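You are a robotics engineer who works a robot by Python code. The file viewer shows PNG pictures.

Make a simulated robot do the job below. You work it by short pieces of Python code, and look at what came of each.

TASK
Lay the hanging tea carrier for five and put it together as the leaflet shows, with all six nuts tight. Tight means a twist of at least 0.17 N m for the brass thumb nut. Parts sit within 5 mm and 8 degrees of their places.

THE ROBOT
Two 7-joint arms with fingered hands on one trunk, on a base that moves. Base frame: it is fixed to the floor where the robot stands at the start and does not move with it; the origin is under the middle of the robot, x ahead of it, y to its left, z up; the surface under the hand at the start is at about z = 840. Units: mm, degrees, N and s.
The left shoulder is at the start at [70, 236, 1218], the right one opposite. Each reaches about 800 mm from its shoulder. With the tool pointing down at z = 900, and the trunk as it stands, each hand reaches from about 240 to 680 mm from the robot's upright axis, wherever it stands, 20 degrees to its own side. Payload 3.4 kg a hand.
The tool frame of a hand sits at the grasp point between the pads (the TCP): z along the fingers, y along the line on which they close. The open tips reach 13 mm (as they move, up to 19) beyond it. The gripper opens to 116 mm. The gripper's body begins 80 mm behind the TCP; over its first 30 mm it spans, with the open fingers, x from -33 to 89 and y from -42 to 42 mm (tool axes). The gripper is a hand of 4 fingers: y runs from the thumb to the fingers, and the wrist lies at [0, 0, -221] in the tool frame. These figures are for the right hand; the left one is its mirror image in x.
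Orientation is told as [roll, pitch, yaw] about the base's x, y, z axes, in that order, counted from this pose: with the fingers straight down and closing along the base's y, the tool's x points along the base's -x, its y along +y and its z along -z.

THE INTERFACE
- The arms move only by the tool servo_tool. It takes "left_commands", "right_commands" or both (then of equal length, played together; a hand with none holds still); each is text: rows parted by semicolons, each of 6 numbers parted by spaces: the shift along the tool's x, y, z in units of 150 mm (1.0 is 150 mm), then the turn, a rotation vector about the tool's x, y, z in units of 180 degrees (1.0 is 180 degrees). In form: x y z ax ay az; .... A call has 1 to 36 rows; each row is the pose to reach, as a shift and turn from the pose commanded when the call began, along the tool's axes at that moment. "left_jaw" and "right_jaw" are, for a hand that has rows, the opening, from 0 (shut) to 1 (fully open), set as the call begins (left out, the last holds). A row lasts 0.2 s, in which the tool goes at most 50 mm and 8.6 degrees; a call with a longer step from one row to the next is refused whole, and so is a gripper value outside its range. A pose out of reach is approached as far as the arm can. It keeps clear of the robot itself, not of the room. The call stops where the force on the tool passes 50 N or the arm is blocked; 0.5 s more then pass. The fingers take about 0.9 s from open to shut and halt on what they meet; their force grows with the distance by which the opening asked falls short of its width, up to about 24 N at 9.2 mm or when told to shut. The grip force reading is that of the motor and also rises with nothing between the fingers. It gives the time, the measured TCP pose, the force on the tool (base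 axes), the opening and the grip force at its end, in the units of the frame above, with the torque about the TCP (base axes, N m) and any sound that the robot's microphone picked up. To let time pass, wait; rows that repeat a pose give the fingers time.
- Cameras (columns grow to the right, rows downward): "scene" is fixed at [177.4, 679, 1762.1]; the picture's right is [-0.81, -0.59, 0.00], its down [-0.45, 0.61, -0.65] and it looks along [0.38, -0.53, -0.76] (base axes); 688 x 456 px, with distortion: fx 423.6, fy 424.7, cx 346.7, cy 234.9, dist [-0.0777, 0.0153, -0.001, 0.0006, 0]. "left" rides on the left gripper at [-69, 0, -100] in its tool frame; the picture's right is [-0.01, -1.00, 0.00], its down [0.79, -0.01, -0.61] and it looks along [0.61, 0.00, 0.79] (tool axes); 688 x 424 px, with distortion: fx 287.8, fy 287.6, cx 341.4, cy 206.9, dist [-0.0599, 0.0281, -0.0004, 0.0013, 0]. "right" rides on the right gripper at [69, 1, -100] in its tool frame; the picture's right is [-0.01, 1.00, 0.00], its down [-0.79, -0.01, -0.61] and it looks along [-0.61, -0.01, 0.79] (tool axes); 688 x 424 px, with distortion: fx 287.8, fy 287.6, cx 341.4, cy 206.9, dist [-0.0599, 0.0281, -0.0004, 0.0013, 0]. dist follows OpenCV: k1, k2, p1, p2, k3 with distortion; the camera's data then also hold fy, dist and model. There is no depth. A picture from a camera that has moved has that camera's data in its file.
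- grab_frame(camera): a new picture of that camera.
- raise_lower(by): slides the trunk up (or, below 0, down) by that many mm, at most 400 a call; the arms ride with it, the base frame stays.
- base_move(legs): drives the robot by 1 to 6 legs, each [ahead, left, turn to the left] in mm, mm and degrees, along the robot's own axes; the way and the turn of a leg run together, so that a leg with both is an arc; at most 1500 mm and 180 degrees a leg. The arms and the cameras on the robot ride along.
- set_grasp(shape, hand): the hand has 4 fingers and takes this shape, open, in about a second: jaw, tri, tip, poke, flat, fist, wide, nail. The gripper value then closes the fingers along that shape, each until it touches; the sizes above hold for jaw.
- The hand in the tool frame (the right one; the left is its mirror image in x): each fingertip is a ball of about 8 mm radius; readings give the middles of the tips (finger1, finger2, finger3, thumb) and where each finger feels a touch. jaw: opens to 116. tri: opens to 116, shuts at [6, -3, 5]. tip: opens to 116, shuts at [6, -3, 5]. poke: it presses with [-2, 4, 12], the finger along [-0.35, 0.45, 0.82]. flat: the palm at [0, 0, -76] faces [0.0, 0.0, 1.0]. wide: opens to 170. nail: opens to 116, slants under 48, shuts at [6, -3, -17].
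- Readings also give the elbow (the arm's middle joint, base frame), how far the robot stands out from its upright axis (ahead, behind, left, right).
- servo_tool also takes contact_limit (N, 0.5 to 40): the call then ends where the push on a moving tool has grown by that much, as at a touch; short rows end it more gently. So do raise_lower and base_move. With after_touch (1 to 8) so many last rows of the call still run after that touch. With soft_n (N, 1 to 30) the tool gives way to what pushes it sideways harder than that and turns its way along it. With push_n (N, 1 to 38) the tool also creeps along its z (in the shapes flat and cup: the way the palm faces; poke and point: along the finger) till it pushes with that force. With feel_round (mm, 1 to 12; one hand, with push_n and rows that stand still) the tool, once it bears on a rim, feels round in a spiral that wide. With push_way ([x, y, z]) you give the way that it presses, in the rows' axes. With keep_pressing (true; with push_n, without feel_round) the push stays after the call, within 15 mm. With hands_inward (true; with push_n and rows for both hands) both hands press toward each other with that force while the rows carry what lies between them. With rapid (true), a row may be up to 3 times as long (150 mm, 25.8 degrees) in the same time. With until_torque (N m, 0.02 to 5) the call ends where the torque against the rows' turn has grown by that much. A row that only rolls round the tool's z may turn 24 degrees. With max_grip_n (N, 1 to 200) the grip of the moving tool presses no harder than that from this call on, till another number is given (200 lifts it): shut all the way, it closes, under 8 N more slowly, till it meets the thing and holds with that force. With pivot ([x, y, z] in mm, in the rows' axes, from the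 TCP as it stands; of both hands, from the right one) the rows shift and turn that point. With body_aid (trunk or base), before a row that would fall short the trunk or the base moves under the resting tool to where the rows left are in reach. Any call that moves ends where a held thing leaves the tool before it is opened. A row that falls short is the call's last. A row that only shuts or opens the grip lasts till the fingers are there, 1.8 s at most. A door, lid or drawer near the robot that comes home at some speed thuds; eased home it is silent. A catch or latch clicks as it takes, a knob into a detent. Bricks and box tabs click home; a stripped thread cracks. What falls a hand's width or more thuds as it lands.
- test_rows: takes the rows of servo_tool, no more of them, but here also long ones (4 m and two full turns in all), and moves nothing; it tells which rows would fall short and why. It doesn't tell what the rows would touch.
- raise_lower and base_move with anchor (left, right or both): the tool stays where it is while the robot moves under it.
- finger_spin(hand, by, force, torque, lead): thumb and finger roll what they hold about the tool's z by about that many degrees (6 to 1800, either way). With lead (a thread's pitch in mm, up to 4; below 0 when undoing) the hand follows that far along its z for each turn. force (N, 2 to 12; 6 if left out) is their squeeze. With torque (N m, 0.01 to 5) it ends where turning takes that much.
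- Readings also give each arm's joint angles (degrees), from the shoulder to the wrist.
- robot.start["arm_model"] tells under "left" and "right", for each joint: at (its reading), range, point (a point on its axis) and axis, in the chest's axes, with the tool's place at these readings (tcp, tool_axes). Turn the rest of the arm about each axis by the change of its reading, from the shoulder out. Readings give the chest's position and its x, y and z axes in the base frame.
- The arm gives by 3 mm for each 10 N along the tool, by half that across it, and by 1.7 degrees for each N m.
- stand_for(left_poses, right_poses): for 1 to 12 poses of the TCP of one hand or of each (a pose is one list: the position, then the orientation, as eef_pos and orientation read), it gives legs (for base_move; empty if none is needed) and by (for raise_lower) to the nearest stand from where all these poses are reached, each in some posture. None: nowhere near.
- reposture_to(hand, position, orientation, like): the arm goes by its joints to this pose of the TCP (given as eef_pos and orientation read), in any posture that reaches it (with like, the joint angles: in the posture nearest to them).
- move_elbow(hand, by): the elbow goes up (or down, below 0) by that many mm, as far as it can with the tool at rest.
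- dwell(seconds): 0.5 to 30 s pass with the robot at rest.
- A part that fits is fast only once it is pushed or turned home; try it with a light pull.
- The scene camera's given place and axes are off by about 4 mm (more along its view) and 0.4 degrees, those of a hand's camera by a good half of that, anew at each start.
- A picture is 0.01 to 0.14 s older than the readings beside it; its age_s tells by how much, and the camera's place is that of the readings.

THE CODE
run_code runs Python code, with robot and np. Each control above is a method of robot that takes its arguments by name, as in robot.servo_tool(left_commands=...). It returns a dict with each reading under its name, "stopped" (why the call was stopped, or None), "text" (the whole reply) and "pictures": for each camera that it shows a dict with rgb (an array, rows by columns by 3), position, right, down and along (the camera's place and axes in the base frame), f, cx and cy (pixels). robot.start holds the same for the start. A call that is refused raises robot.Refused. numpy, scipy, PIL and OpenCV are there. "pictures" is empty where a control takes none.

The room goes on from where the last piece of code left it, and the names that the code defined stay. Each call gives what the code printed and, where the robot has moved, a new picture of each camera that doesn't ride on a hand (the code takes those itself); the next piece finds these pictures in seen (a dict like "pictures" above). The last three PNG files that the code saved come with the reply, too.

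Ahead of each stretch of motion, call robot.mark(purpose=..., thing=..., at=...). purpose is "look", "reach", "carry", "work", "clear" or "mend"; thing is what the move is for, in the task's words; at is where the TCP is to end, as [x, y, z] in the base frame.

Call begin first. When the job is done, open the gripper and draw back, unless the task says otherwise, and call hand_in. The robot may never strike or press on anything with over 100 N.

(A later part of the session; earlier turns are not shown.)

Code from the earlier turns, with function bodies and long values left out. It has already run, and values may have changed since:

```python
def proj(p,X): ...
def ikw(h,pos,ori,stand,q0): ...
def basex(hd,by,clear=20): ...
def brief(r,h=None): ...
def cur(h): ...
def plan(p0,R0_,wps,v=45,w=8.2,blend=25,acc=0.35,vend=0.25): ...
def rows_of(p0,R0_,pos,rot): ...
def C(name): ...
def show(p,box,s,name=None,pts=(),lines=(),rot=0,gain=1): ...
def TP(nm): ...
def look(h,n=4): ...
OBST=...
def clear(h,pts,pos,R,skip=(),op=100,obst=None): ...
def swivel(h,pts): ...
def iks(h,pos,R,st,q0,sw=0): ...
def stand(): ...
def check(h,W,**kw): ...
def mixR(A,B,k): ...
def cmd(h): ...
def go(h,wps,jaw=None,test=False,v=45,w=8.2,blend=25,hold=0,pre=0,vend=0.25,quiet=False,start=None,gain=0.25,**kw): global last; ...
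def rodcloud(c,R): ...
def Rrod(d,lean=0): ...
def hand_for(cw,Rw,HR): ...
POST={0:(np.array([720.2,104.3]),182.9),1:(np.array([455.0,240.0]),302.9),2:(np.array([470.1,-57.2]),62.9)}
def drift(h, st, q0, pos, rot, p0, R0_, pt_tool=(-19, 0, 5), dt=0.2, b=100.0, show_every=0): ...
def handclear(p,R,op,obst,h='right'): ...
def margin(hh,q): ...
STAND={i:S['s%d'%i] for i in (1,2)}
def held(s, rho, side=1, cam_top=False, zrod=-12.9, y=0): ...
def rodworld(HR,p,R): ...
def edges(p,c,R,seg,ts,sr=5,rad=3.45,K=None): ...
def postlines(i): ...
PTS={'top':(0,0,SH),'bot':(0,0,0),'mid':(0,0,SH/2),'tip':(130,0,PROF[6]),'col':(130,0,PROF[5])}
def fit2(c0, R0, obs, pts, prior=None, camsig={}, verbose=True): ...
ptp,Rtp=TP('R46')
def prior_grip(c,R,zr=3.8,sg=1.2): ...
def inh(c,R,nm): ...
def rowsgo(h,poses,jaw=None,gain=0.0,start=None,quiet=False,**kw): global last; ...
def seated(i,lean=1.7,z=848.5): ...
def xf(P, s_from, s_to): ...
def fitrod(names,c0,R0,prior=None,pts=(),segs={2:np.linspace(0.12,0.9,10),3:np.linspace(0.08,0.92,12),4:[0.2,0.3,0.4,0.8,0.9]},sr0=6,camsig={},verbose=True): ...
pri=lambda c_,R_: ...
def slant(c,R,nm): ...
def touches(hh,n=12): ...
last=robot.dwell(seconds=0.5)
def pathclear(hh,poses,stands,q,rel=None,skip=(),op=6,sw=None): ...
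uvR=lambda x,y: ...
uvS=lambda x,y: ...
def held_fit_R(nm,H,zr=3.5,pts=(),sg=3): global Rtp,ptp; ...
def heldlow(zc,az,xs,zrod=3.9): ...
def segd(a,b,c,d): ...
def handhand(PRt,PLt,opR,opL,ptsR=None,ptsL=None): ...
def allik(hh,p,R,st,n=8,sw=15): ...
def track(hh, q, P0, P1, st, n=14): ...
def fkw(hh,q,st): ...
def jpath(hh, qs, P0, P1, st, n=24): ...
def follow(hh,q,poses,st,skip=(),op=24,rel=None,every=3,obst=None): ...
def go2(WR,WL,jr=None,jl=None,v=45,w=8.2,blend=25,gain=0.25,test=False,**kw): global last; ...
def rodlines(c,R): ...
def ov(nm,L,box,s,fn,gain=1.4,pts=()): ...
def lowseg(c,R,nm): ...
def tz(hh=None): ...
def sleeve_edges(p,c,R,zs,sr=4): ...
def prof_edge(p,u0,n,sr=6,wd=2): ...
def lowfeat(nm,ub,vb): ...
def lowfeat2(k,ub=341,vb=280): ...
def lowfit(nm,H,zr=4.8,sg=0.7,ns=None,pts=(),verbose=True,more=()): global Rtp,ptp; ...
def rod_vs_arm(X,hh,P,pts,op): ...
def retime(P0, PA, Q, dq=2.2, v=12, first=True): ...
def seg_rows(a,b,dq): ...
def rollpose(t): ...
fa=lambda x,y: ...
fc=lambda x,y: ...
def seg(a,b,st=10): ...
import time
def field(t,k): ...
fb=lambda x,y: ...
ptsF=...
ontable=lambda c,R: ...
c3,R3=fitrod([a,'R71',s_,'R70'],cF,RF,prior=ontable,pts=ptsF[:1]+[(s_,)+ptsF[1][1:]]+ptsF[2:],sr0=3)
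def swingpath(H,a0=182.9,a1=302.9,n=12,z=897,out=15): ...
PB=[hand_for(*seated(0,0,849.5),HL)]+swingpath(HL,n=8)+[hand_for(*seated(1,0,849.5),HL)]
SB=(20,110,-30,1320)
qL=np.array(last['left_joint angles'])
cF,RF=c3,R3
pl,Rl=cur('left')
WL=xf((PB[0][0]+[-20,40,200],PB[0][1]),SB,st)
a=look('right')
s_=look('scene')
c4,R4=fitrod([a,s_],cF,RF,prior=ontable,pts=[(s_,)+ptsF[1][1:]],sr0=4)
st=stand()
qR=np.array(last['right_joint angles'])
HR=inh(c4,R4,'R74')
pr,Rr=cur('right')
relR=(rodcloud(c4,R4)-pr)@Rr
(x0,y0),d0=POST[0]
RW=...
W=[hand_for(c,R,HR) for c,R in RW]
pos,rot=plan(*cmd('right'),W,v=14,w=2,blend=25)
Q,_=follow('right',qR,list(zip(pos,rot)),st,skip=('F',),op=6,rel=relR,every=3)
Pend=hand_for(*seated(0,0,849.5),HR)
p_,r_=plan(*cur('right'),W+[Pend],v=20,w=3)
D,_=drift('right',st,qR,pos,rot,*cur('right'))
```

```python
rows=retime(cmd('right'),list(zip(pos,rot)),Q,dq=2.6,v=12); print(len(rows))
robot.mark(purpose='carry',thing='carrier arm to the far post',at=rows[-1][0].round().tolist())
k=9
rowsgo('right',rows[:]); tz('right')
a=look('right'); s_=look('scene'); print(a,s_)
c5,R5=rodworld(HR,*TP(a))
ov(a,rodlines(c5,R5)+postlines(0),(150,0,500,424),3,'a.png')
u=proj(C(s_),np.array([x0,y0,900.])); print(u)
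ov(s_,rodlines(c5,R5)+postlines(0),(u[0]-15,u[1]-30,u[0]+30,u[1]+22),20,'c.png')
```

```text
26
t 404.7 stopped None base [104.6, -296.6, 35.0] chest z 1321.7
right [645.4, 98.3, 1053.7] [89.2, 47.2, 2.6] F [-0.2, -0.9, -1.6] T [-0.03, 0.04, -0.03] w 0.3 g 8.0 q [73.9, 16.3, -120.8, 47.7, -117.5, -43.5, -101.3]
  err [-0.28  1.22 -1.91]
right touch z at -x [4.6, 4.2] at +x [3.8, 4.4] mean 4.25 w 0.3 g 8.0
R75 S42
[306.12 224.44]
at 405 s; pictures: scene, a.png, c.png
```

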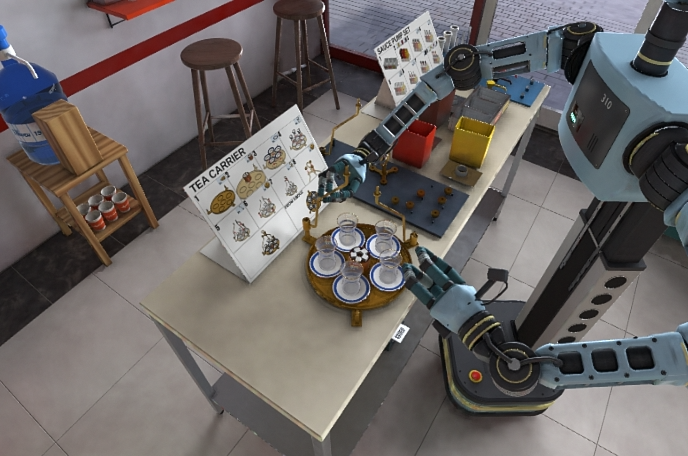

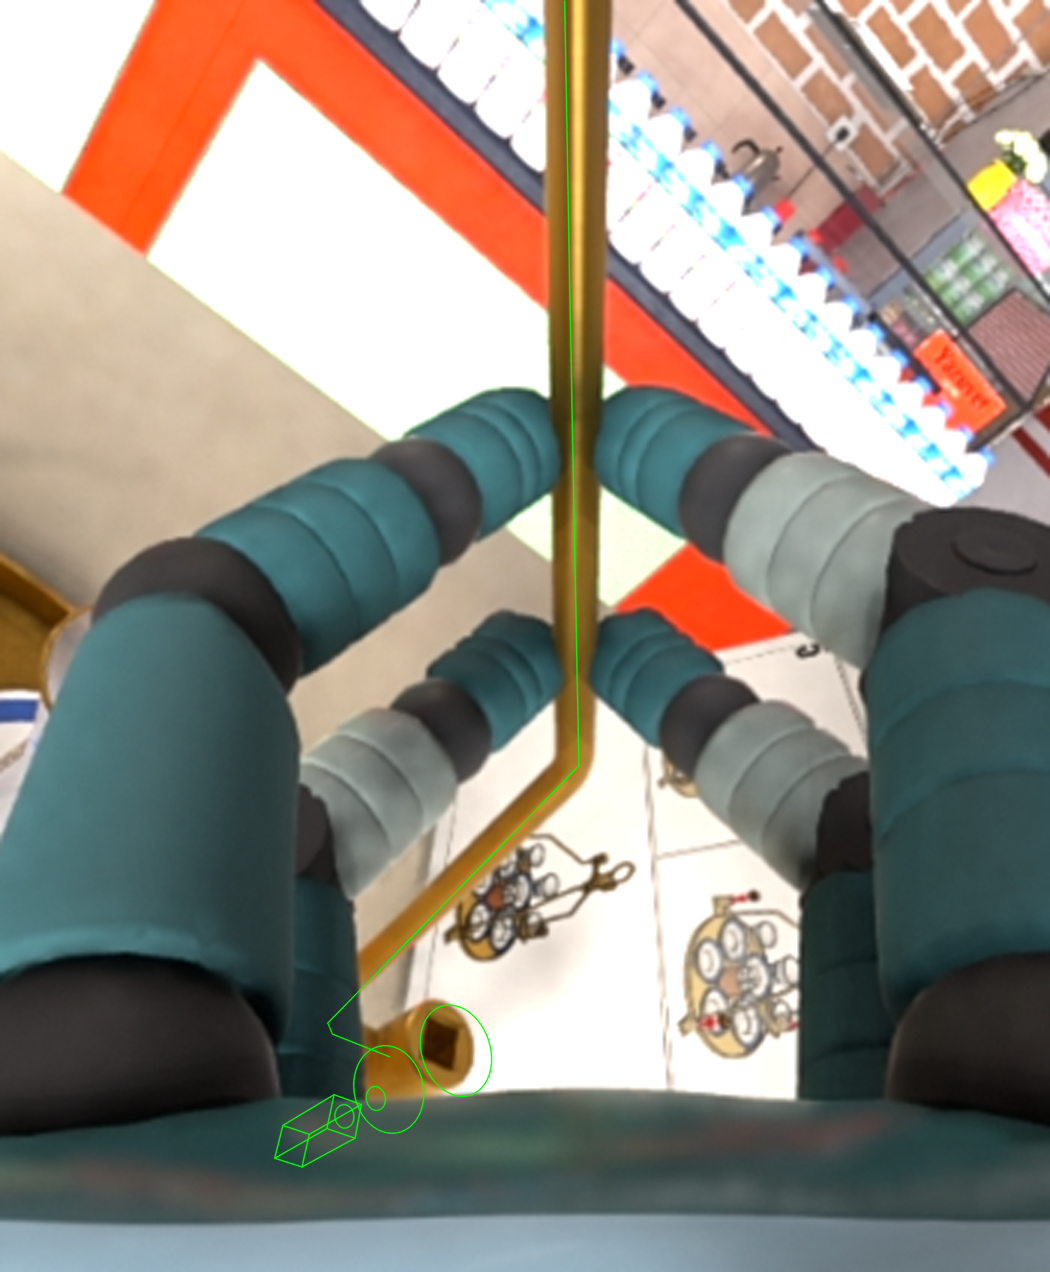

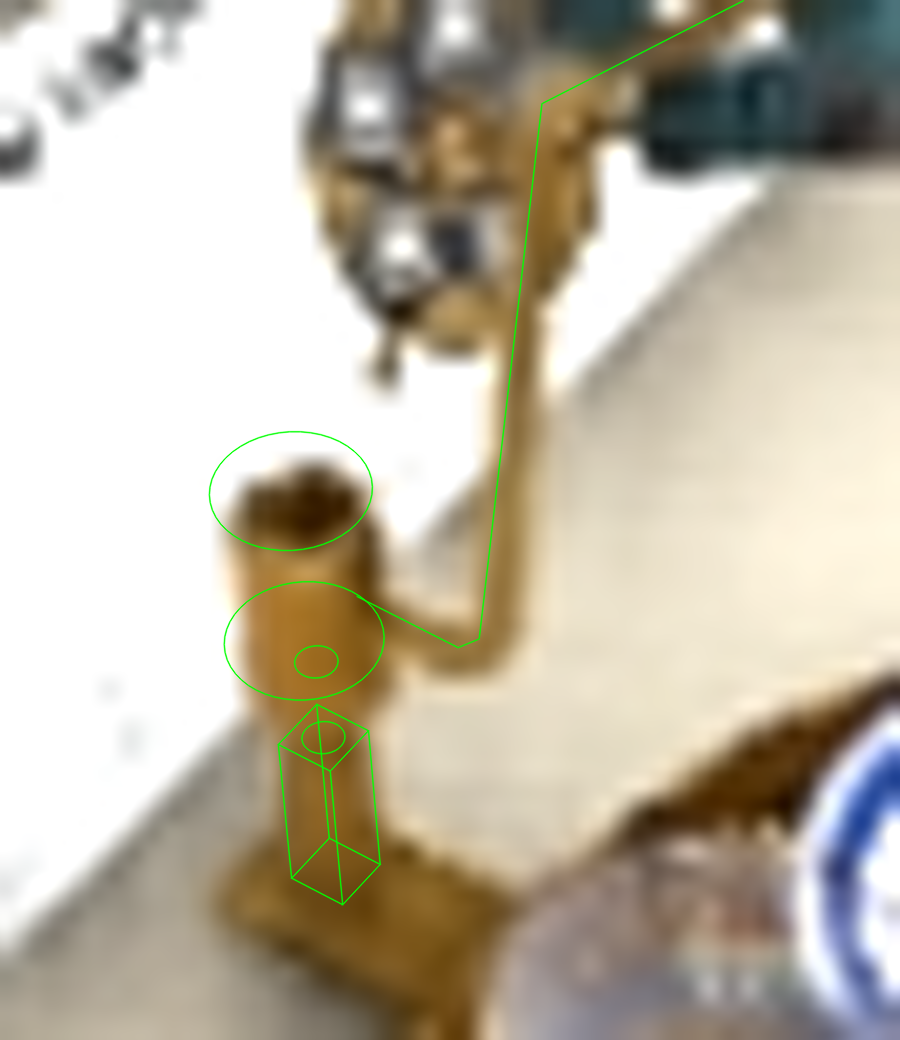

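```python
show(C('R75'),(260,315,330,375),16,'a.png',gain=1.2)
show(C('S42'),(293,210,325,246),30,'c.png',gain=1.2)
```

```text
at 405 s; pictures: a.png, c.png
```

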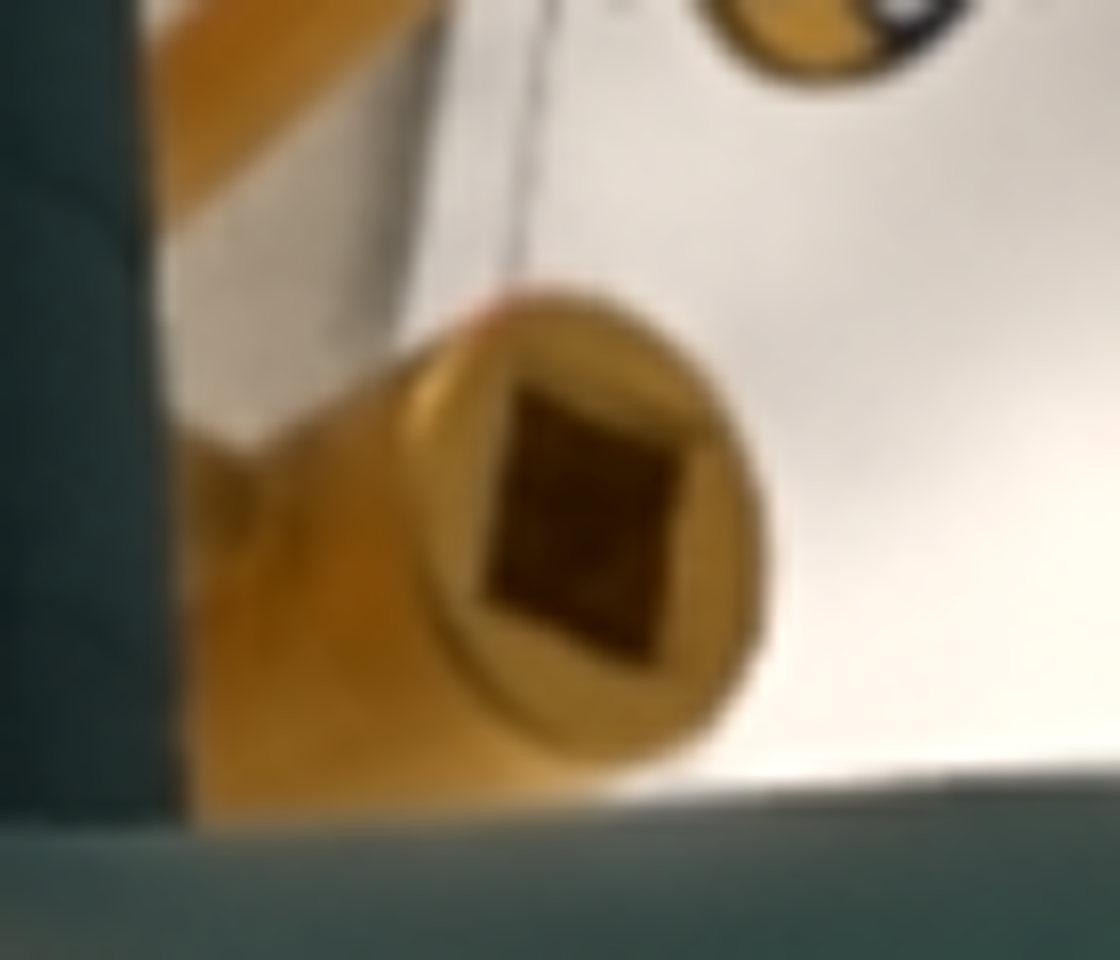

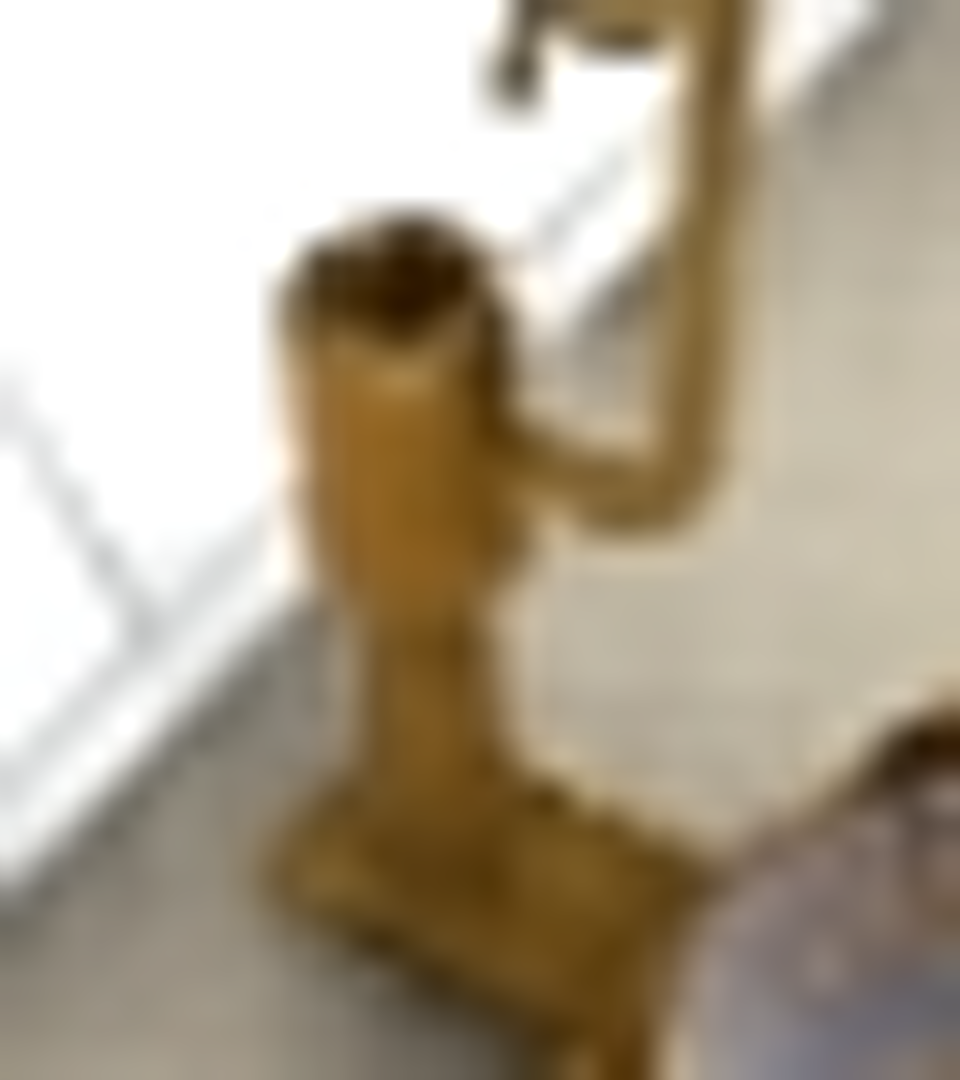

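```python
def cr(x0,y0,s): return lambda x,y:np.array([x0+(x+.5)/s-.5,y0+(y+.5)/s-.5])
def heldfit(nm,ns,H,ptsx,zr=4.2,sg=1.0,sseg={2:np.linspace(0.15,0.55,6),3:np.linspace(0.6,0.92,5),4:[0.2,0.35]},verbose=True):
    global ptp,Rtp
    ptp,Rtp=TP(nm); cw,Rw=rodworld(H,ptp,Rtp); p=C(nm)
    for it in range(3):
        sr=(6,3,2)[it]
        E=edges(p,cw,Rw,2,np.linspace(0.35,0.93,14),sr=sr)+edges(p,cw,Rw,3,np.r_[0.04,0.06,0.08,0.25,0.28,0.31,np.linspace(0.55,0.93,12)],sr=sr)
        obs=[(nm,e[0],(e[2]+e[3])/2,0.5) for e in E if e[5]>12 and 0.85<e[4]<1.07]
        if ns:
            for sg_,ts in sseg.items(): obs+=[(ns,e[0],(e[2]+e[3])/2,0.5) for e in edges(C(ns),cw,Rw,sg_,ts,sr=1.5) if 0.75<e[4]<1.25 and e[5]>15]
        cw,Rw=fit2(cw,Rw,obs,list(ptsx),lambda c,R:prior_grip(c,R,zr,sg),camsig={ns:0.3,nm:0.8},verbose=verbose and it==2)
    if verbose: print(nm,len(obs),end=' '); slant(cw,Rw,nm); print('  res pts',[(k,(proj(C(k),cw+Rw@np.array(PTS[w],float))-uv).round(2)) for k,w,uv,s in ptsx])
    return cw,Rw
ptsx=[('R75','top',cr(260,315,16)(587,526),.3),('S42','top',cr(293,210,30)(390,298),.2)]
c5,R5=heldfit('R75','S42',HR,ptsx); print('off',c5[:2]-[x0,y0])
c6,R6=heldfit('R75',None,HR,ptsx[:1]); print('off',c6[:2]-[x0,y0])
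ov('S42',rodlines(c5,R5)+postlines(0),(290,165,360,246),14,'c.png'); ov('R75',rodlines(c5,R5),(230,200,380,380),7,'a.png')
```

```text
rms 0.93 bot [717.3 107.7 894.6] +- [0.6 0.8 0.9] z_rod [ 1.  -0.5] dir 183.5 +- [0.7 0.1 1.3] cam [-0.4  0.8 -0.1  0.   0.   0. ]
R75 38 slant in tool [array([-19. ,  -0.9,   3.9]), array([19. , -0.2,  3.3])] s 42.4
  res pts [('R75', array([ 1.47, -1.17])), ('S42', array([-0.01, -0.12]))]
off [-2.93  3.36]
rms 1.16 bot [718.1 107.6 894.4] +- [1.  0.8 1.2] z_rod [ 0.9 -0.9] dir 182.3 +- [0.8 0.1 1.6] cam [-0.   0.4 -0. ]
R75 28 slant in tool [array([-19. ,  -0.5,   4.1]), array([19. ,  0.1,  3.8])] s 43.0
  res pts [('R75', array([ 2.13, -0.4 ]))]
off [-2.1   3.35]
at 405 s; pictures: c.png, a.png
```

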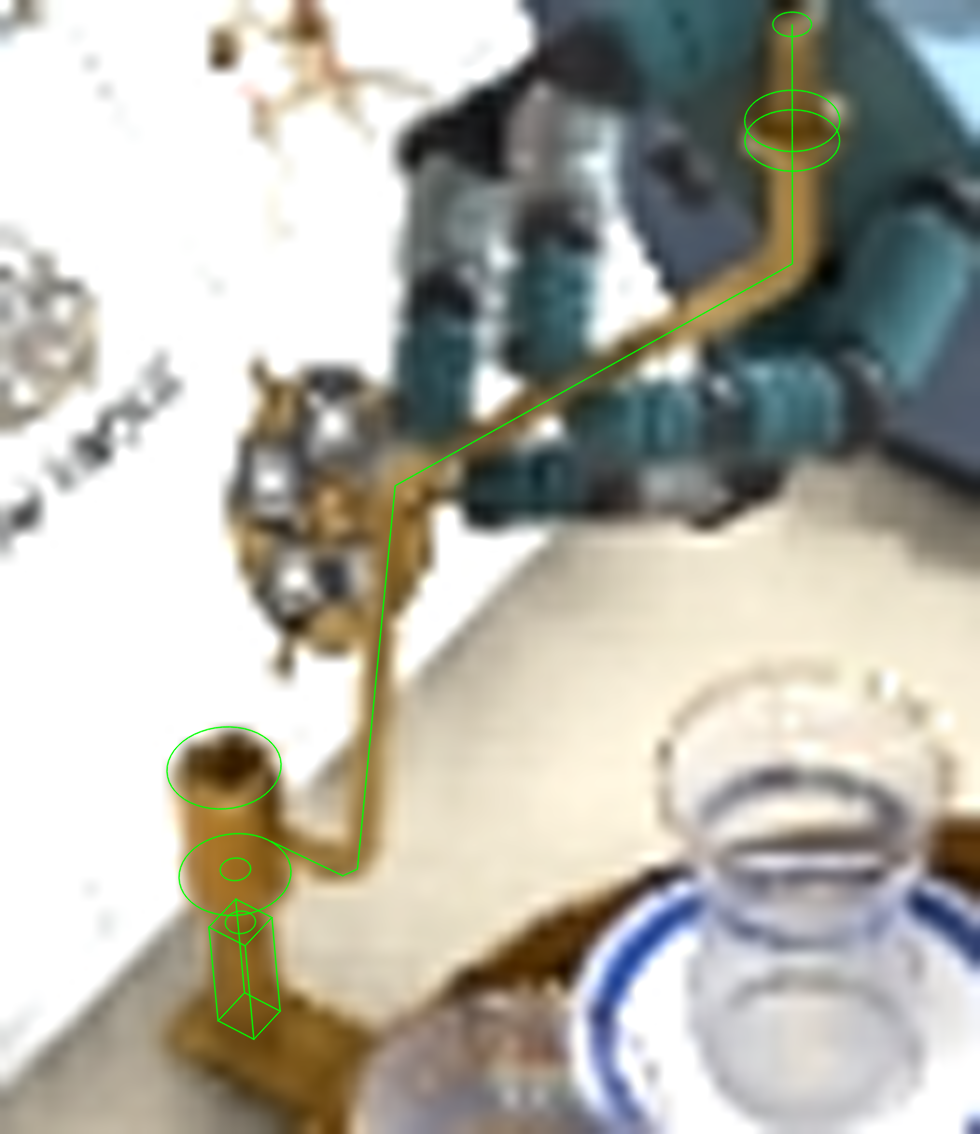

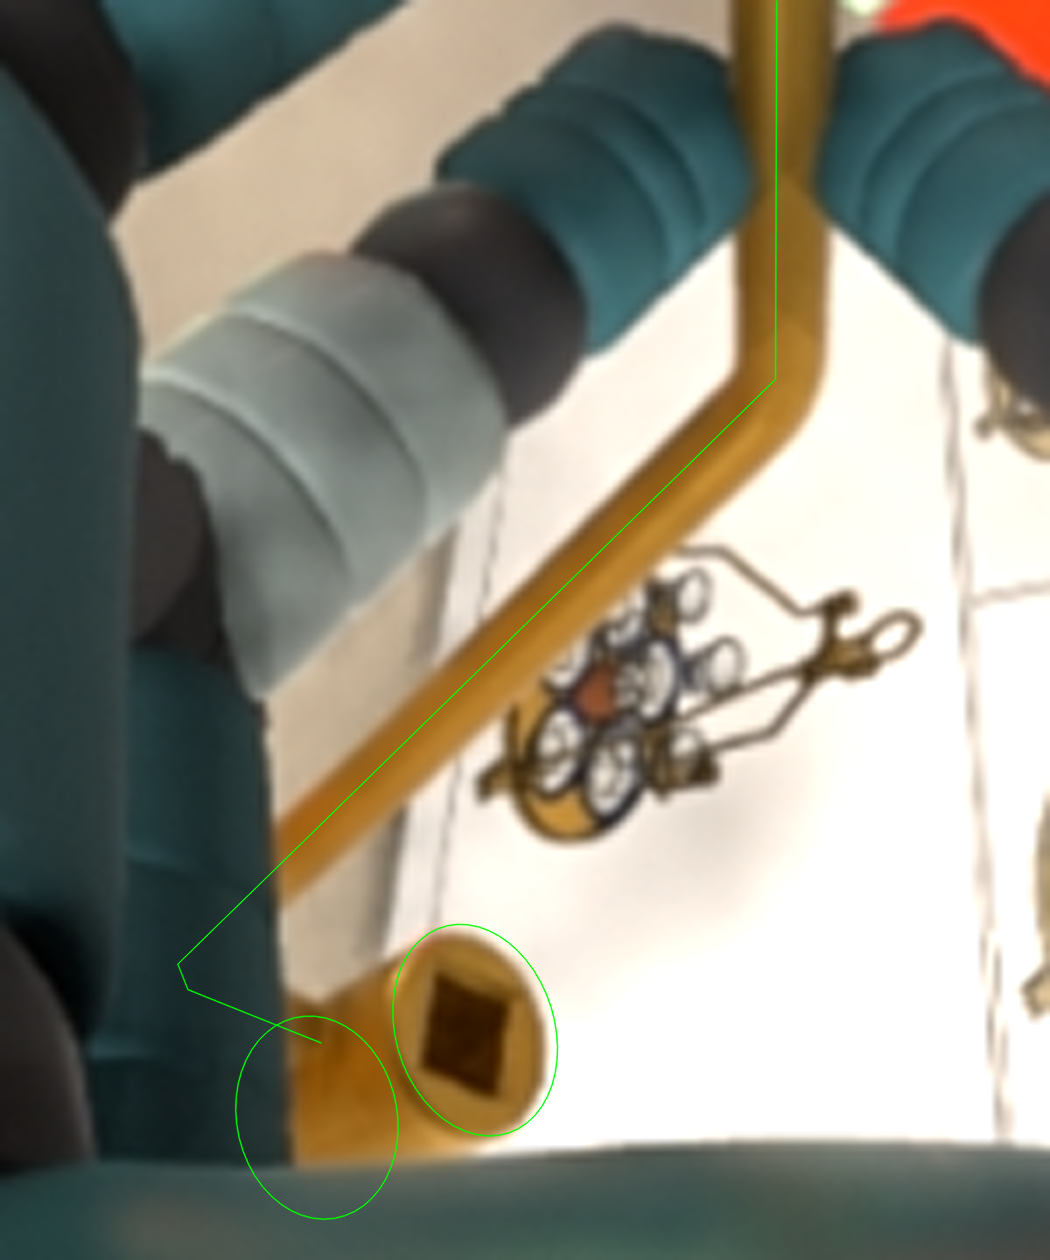

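```python
HR=inh((c5+c6)/2+[-.2,0,0],mixR(R5,R6,.5),'R75')
def shiftto(hh,H,nm,c,R,n=3):
    # rows that bring the held rod (pose H in the hand as seen in picture nm) to c,R; as a change of the commanded pose
    p0,R0=TP(nm); p1,R1=hand_for(c,R,H); pc,Rc=cmd(hh); dR=R1@R0.T
    return [(pc+(p1-p0)*t,mixR(Rc,dR@Rc,t)) for t in np.linspace(0,1,n+1)[1:]]
rows=shiftto('right',HR,'R75',np.array([x0,y0,894.5]),Rrod(d0,0),3); p_before=cur('right')[0]
print(rows[-1][0]-cmd('right')[0])
rowsgo('right',rows); tz('right'); print(cur('right')[0]-p_before)
a=look('right'); s_=look('scene'); print(a,s_)
c7,R7=rodworld(HR,*TP(a)); print(c7,c7[:2]-[x0,y0])
ov(s_,rodlines(c7,R7)+postlines(0),(293,210,325,246),30,'c.png',gain=1.2); show(C(a),(260,315,330,375),16,'a.png',gain=1.2)
```

```text
[ 0.09 -1.47 -1.15]
t 405.6 stopped None base [104.6, -296.6, 35.0] chest z 1321.7
right [646.7, 95.6, 1053.5] [88.2, 46.6, 2.0] F [-0.1, -0.1, -1.2] T [0.02, 0.05, -0.01] w 0.3 g 7.9 q [74.3, 16.9, -121.0, 48.6, -117.7, -42.8, -102.0]
  err [ 0.93 -0.01 -0.96]
right touch z at -x [4.2, 3.9] at +x [3.6, 3.1] mean 3.7 w 0.3 g 7.9
[ 1.3 -2.7 -0.2]
R76 S43
[720.62 103.73 895.66] [ 0.42 -0.57]
at 406 s; pictures: scene, c.png, a.png
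```

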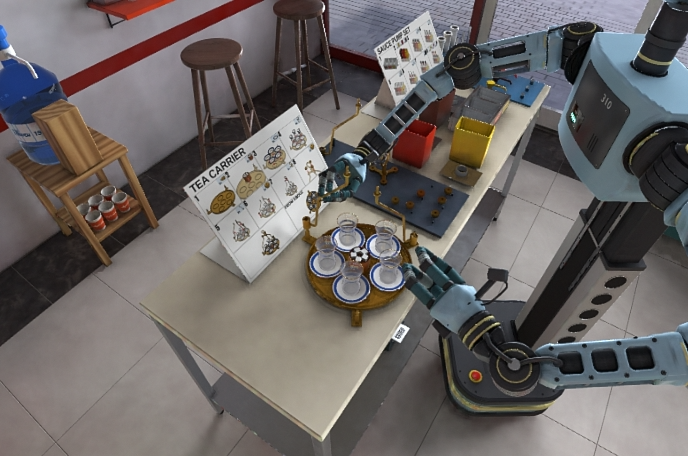

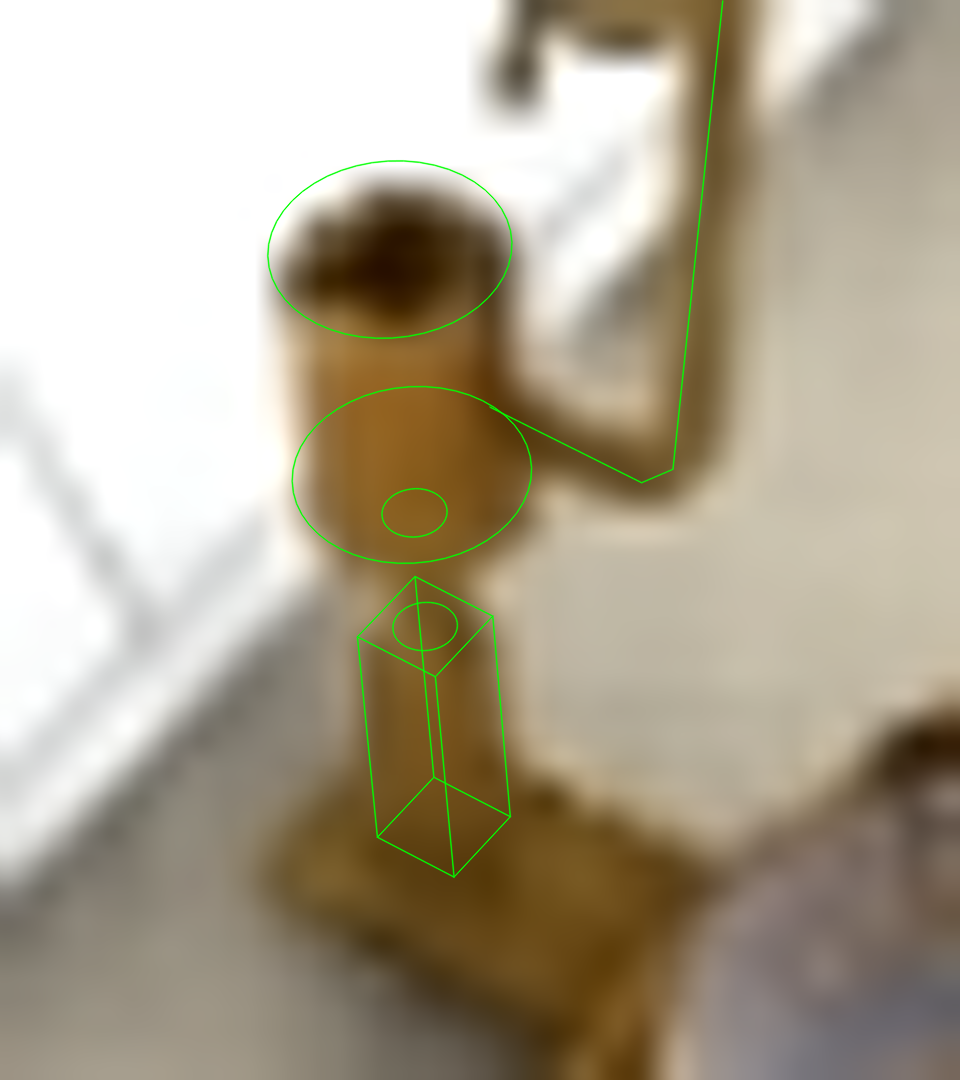

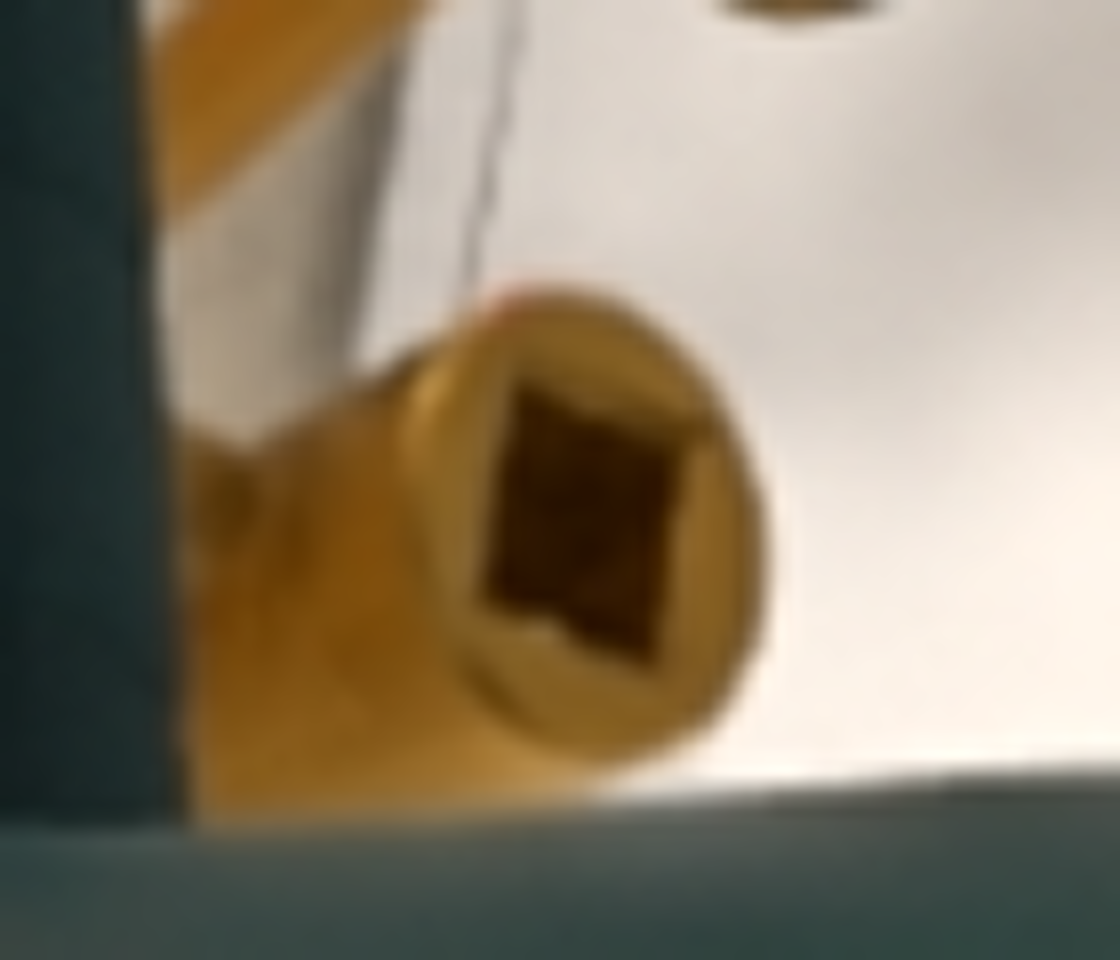

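```python
def descend(hh,zs,z0,dxy=(0,0),lim=2.0):
    pc,Rc=cmd(hh); rows=[(pc+[dxy[0],dxy[1],z-z0],Rc) for z in zs]
    return rowsgo(hh,rows,contact_limit=lim)
robot.mark(purpose='carry',thing='carrier arm onto the far post',at=(cur('right')[0]-[0,0,46]).round().tolist())
descend('right',[893.5,892,891,890,889,887,884,881,879],895.3); tz('right')
a=look('right'); s_=look('scene'); print(a,s_)
c7,R7=rodworld(HR,*TP(a)); print(c7,c7[:2]-[x0,y0],np.degrees(R7[:2,2]))
ov(s_,rodlines(c7,R7)+postlines(0),(293,210,325,246),30,'c.png',gain=1.2); show(C(a),(260,315,330,375),16,'a.png',gain=1.2)
```

```text
t 407.8 stopped None base [104.6, -296.6, 35.0] chest z 1321.7
right [646.1, 95.6, 1036.2] [88.1, 46.5, 1.9] F [0.2, 0.4, -2.2] T [0.0, 0.07, 0.02] w 0.3 g 7.9 q [71.7, 14.4, -121.6, 43.3, -118.5, -45.0, -100.7]
  err [ 0.33 -0.01 -1.96]
right touch z at -x [4.8, 3.7] at +x [3.5, 3.3] mean 3.82 w 0.3 g 7.9
R77 S44
[721.11 103.67 878.81] [ 0.91 -0.63] [0.11 0.04]
at 408 s; pictures: scene, c.png, a.png
```

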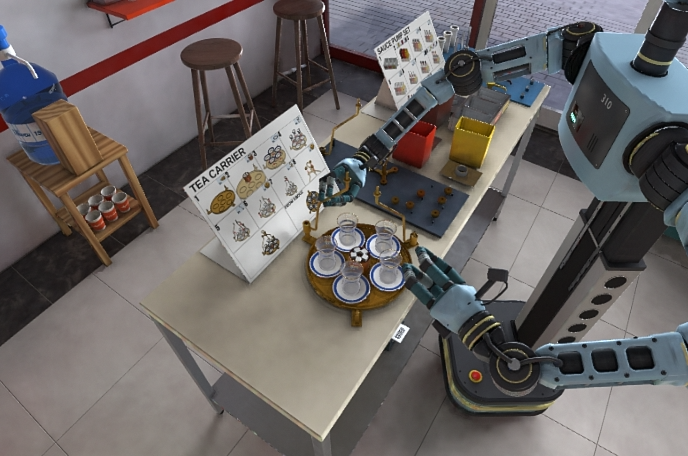

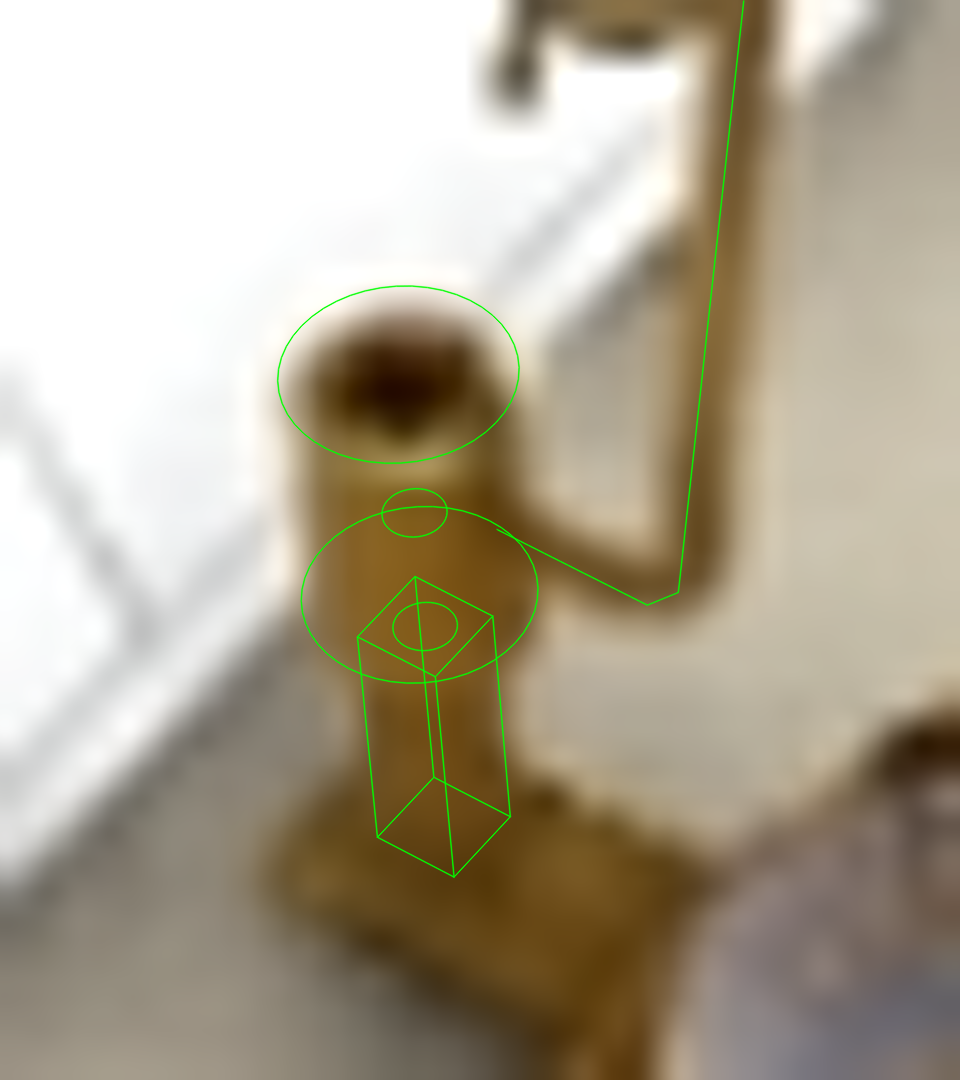

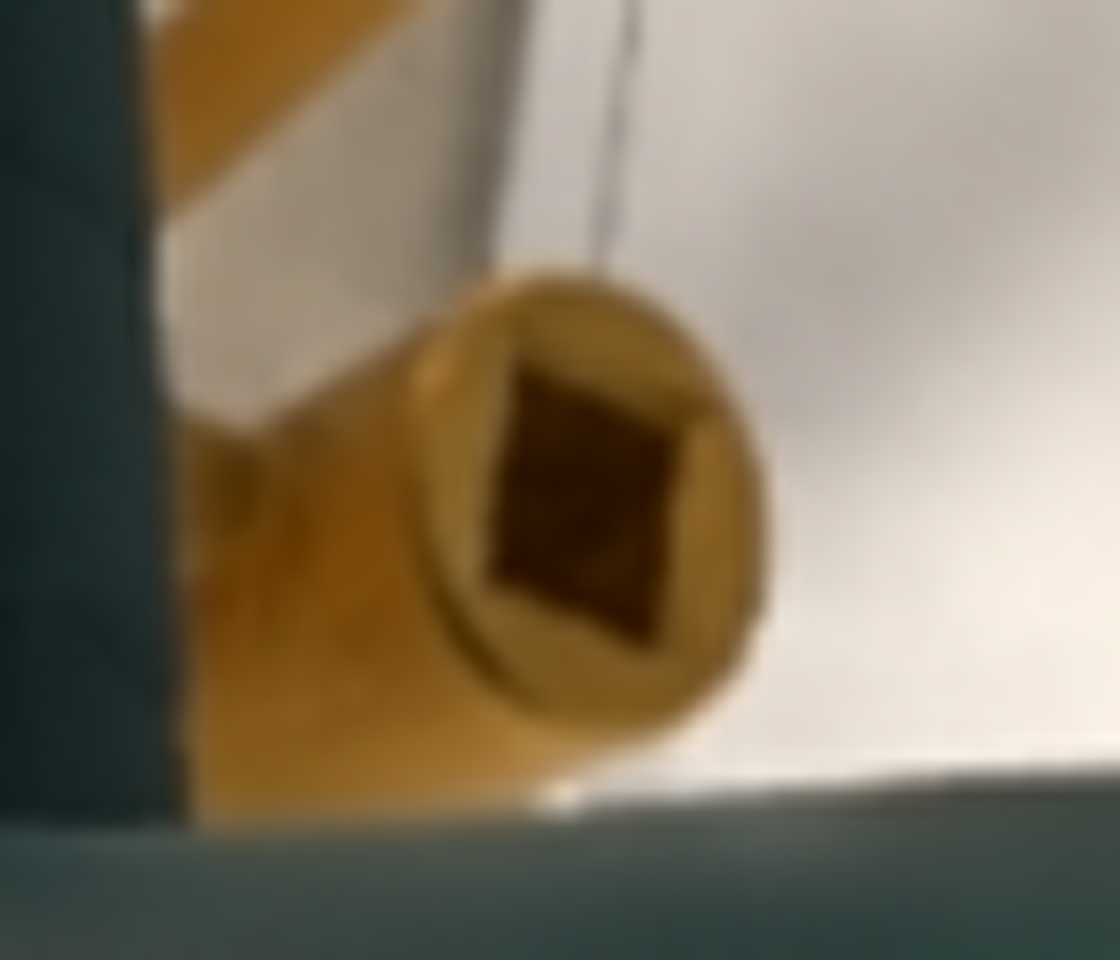

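```python
descend('right',[877,876,875,874,873,871,868,864,860,856,853,851,850,849,848],878.3,dxy=(-0.2,0.6),lim=2.2); tz('right')
a=look('right'); s_=look('scene'); print(a,s_)
c7,R7=rodworld(HR,*TP(a)); print(c7,c7[:2]-[x0,y0],np.degrees(R7[:2,2]))
ov(s_,rodlines(*seated(0,0,849.5))+postlines(0),(293,210,325,246),30,'c.png',gain=1.2); show(C(a),(260,315,330,375),16,'a.png',gain=1.2)
```

```text
t 411.3 stopped None base [104.6, -296.6, 35.0] chest z 1321.7
right [647.2, 98.0, 1006.6] [88.1, 46.5, 1.8] F [-0.3, 0.1, -1.2] T [-0.02, 0.05, 0.01] w 0.3 g 7.8 q [65.3, 6.8, -123.5, 27.1, -120.5, -50.6, -95.0]
  err [ 1.63  1.79 -1.26]
right touch z at -x [5.1, 3.6] at +x [4.5, 4.6] mean 4.45 w 0.3 g 7.8
R78 S45
[721.55 105.43 848.88] [1.35 1.13] [0.13 0.05]
at 411 s; pictures: scene, c.png, a.png
```

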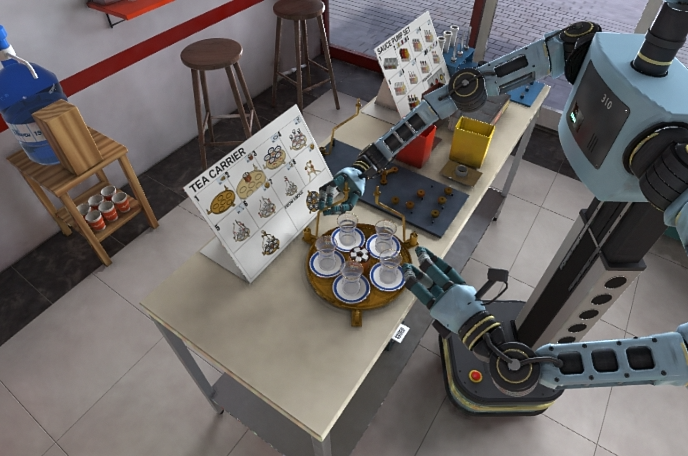

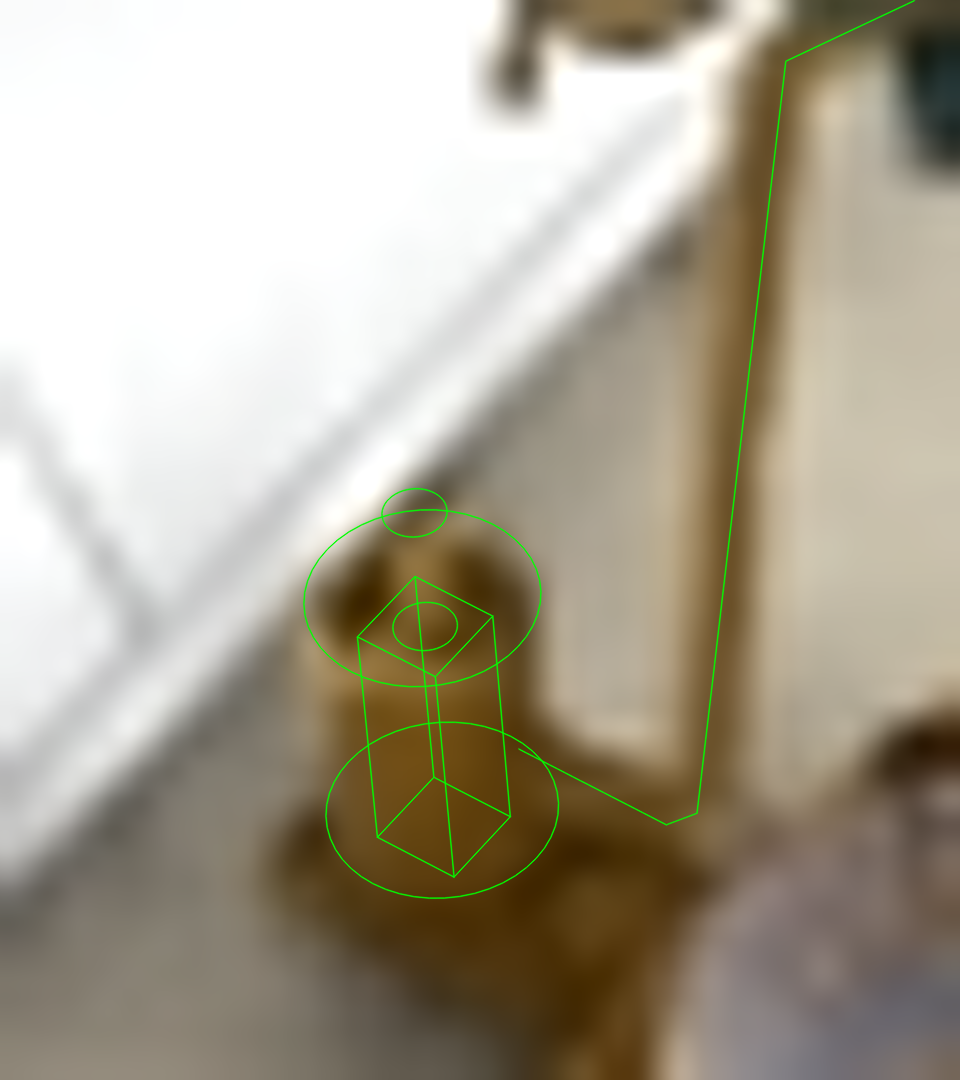

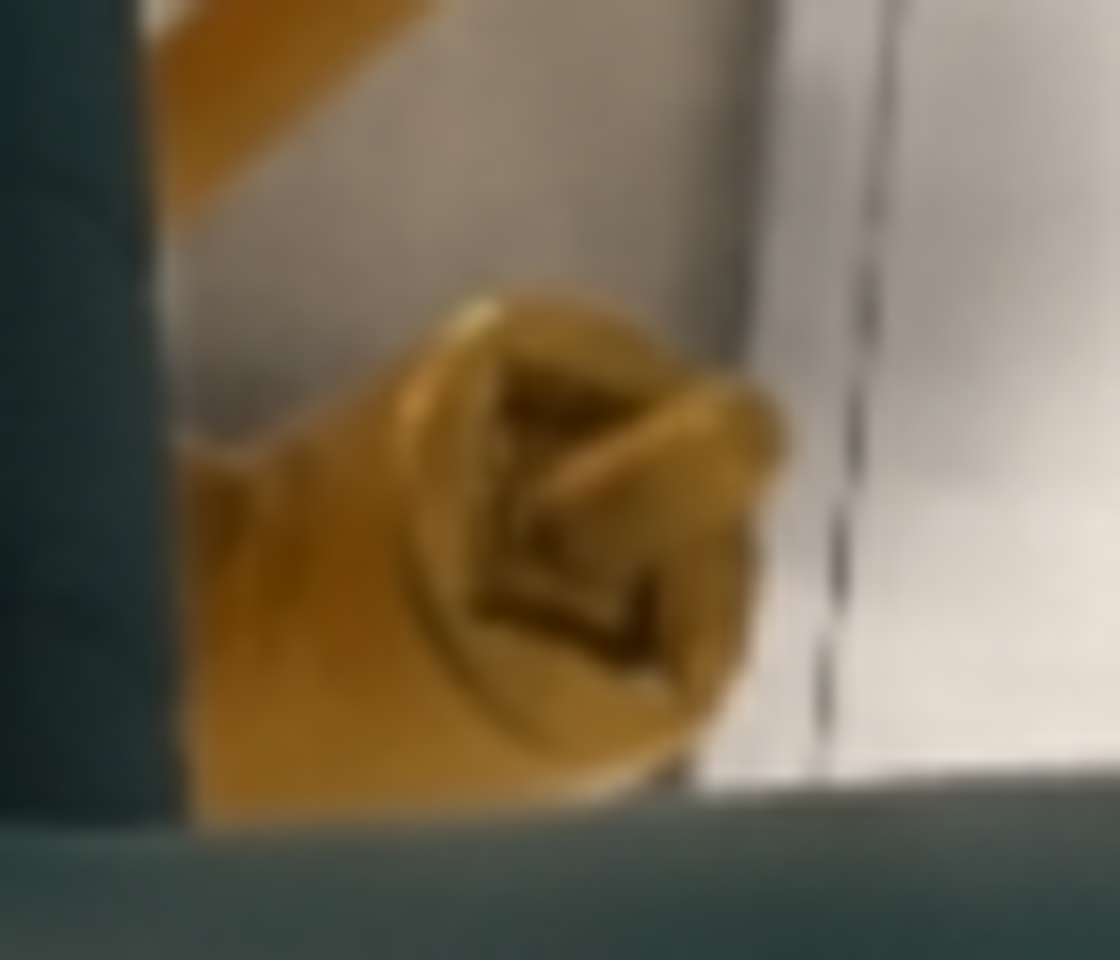

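```python
qR=np.array(last['right_joint angles']); print(STAND[2])
H2=held(42,0,-1,True,4.1); c2s,R2s=STAND[2]
Ppk=hand_for(c2s,R2s,H2); Pup=hand_for(c2s+[0,0,42],R2s,H2); Pmid=hand_for([722,-190,897],Rrod(182.9,0),H2); Pov=hand_for(*seated(0,0,897),H2); Pst=hand_for(*seated(0,0,849.5),H2)
print(Ppk[0],Ppk[0]+Ppk[1]@[0,0,-221])
path2=[Ppk,Pup]+[(Pup[0]+(Pmid[0]-Pup[0])*t,Pup[1]) for t in (.33,.66,1)]+[(Pmid[0]+(Pov[0]-Pmid[0])*t,Pov[1]) for t in (.33,.66,1)]+[Pst]
res=[]; t0=time.time()
for hd in (25,40,55,70):
  for by in (-450,-380,-310,-240):
    for cz in (1200,1260,1320):
        s_=(round(basex(hd,by)),by,hd,cz)
        q,e,pts=ikw('right',*Pst,s_,qR)
        if e>2: continue
        for sw in (0,25,50):
            qq,e,pts=iks('right',*Pst,s_,q,sw)
            if e>2: continue
            sw0=swivel('right',pts); Qs=[qq]; m=margin('right',qq).min(); cl=(999,)
            for P in path2[::-1][1:]:
                qq,e,pts=ikw('right',*P,s_,qq); Qs.append(qq); m=min(m,margin('right',qq).min() if e<2 else -1)
                if m<0: break
                cl=min(cl,clear('right',pts,*P,op=24,skip=('F','rod2'))[0])
            if m>3: res.append((round(m),cl,s_,round(sw0),round(abs(np.diff(Qs,axis=0)).max(1).sum()),Qs[-1].round().astype(int).tolist(),Qs[0].round().astype(int).tolist()))
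print(time.time()-t0)
for r in sorted(res,key=lambda r:-min(r[0],r[1][0]+5))[:16]: print(r)
```

```text
(array([ 912.63, -206.01,  852.15]), array([[-1.  ,  0.05, -0.03],
       [-0.05, -1.  ,  0.  ],
       [-0.03,  0.  ,  1.  ]]))
[ 833.28 -213.66 1007.84] [ 843.81 -434.41 1008.18]
40.625593185424805
(27, (18, 'red', 'wrist'), (121, -450, 55, 1260), 24, 146, [68, 60, -118, 43, -131, -69, -87], [71, 20, -115, 38, -110, -38, -105])
(27, (18, 'red', 'wrist'), (132, -450, 70, 1260), 0, 123, [17, 85, -67, 59, -132, -69, -93], [49, 52, -74, 69, -120, -25, -121])
(25, (18, 'red', 'wrist'), (132, -450, 70, 1260), 25, 124, [65, 84, -122, 59, -123, -73, -96], [73, 51, -114, 69, -93, -38, -128])
(24, (18, 'red', 'wrist'), (132, -450, 70, 1320), 0, 135, [16, 70, -63, 41, -140, -74, -90], [45, 44, -75, 54, -129, -33, -114])
(28, (18, 'red', 'wrist'), (132, -450, 70, 1320), 25, 130, [46, 70, -119, 41, -112, -82, -96], [62, 43, -109, 54, -100, -43, -122])
(27, (18, 'red', 'wrist'), (129, -380, 70, 1260), 1, 130, [-1, 89, -62, 58, -124, -81, -95], [31, 64, -59, 85, -122, -25, -124])
(26, (18, 'red', 'wrist'), (129, -380, 70, 1320), 0, 139, [2, 72, -54, 38, -138, -83, -90], [29, 56, -61, 72, -130, -32, -120])
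(24, (18, 'red', 'wrist'), (129, -380, 70, 1320), 25, 122, [38, 72, -120, 38, -107, -91, -96], [57, 58, -104, 72, -101, -45, -129])
(19, (18, 'red', 'wrist'), (119, -380, 55, 1260), 25, 135, [71, 67, -128, 47, -127, -76, -89], [76, 38, -118, 65, -100, -39, -121])
(19, (18, 'red', 'wrist'), (132, -450, 70, 1200), 1, 117, [28, 95, -76, 71, -131, -66, -91], [56, 59, -77, 80, -110, -19, -127])
(19, (18, 'red', 'wrist'), (129, -380, 70, 1200), 1, 126, [9, 101, -72, 69, -121, -80, -95], [34, 71, -57, 94, -113, -19, -128])
(19, (18, 'red', 'wrist'), (129, -380, 70, 1260), 25, 120, [63, 88, -128, 58, -121, -82, -96], [71, 65, -113, 85, -95, -40, -133])
(18, (18, 'red', 'wrist'), (121, -450, 55, 1200), 25, 142, [83, 69, -124, 58, -137, -61, -84], [82, 27, -118, 54, -101, -32, -111])
(18, (18, 'red', 'wrist'), (132, -450, 70, 1200), 25, 131, [73, 96, -115, 71, -138, -63, -88], [86, 57, -121, 80, -87, -34, -132])
(16, (18, 'red', 'wrist'), (126, -310, 70, 1260), 26, 120, [52, 88, -131, 51, -113, -95, -96], [61, 78, -105, 96, -102, -42, -133])
(15, (18, 'red', 'wrist'), (114, -240, 55, 1200), 0, 134, [10, 87, -53, 52, -149, -84, -79], [31, 71, -56, 101, -141, -21, -105])
at 411 s; pictures: none, as the robot has not moved
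```

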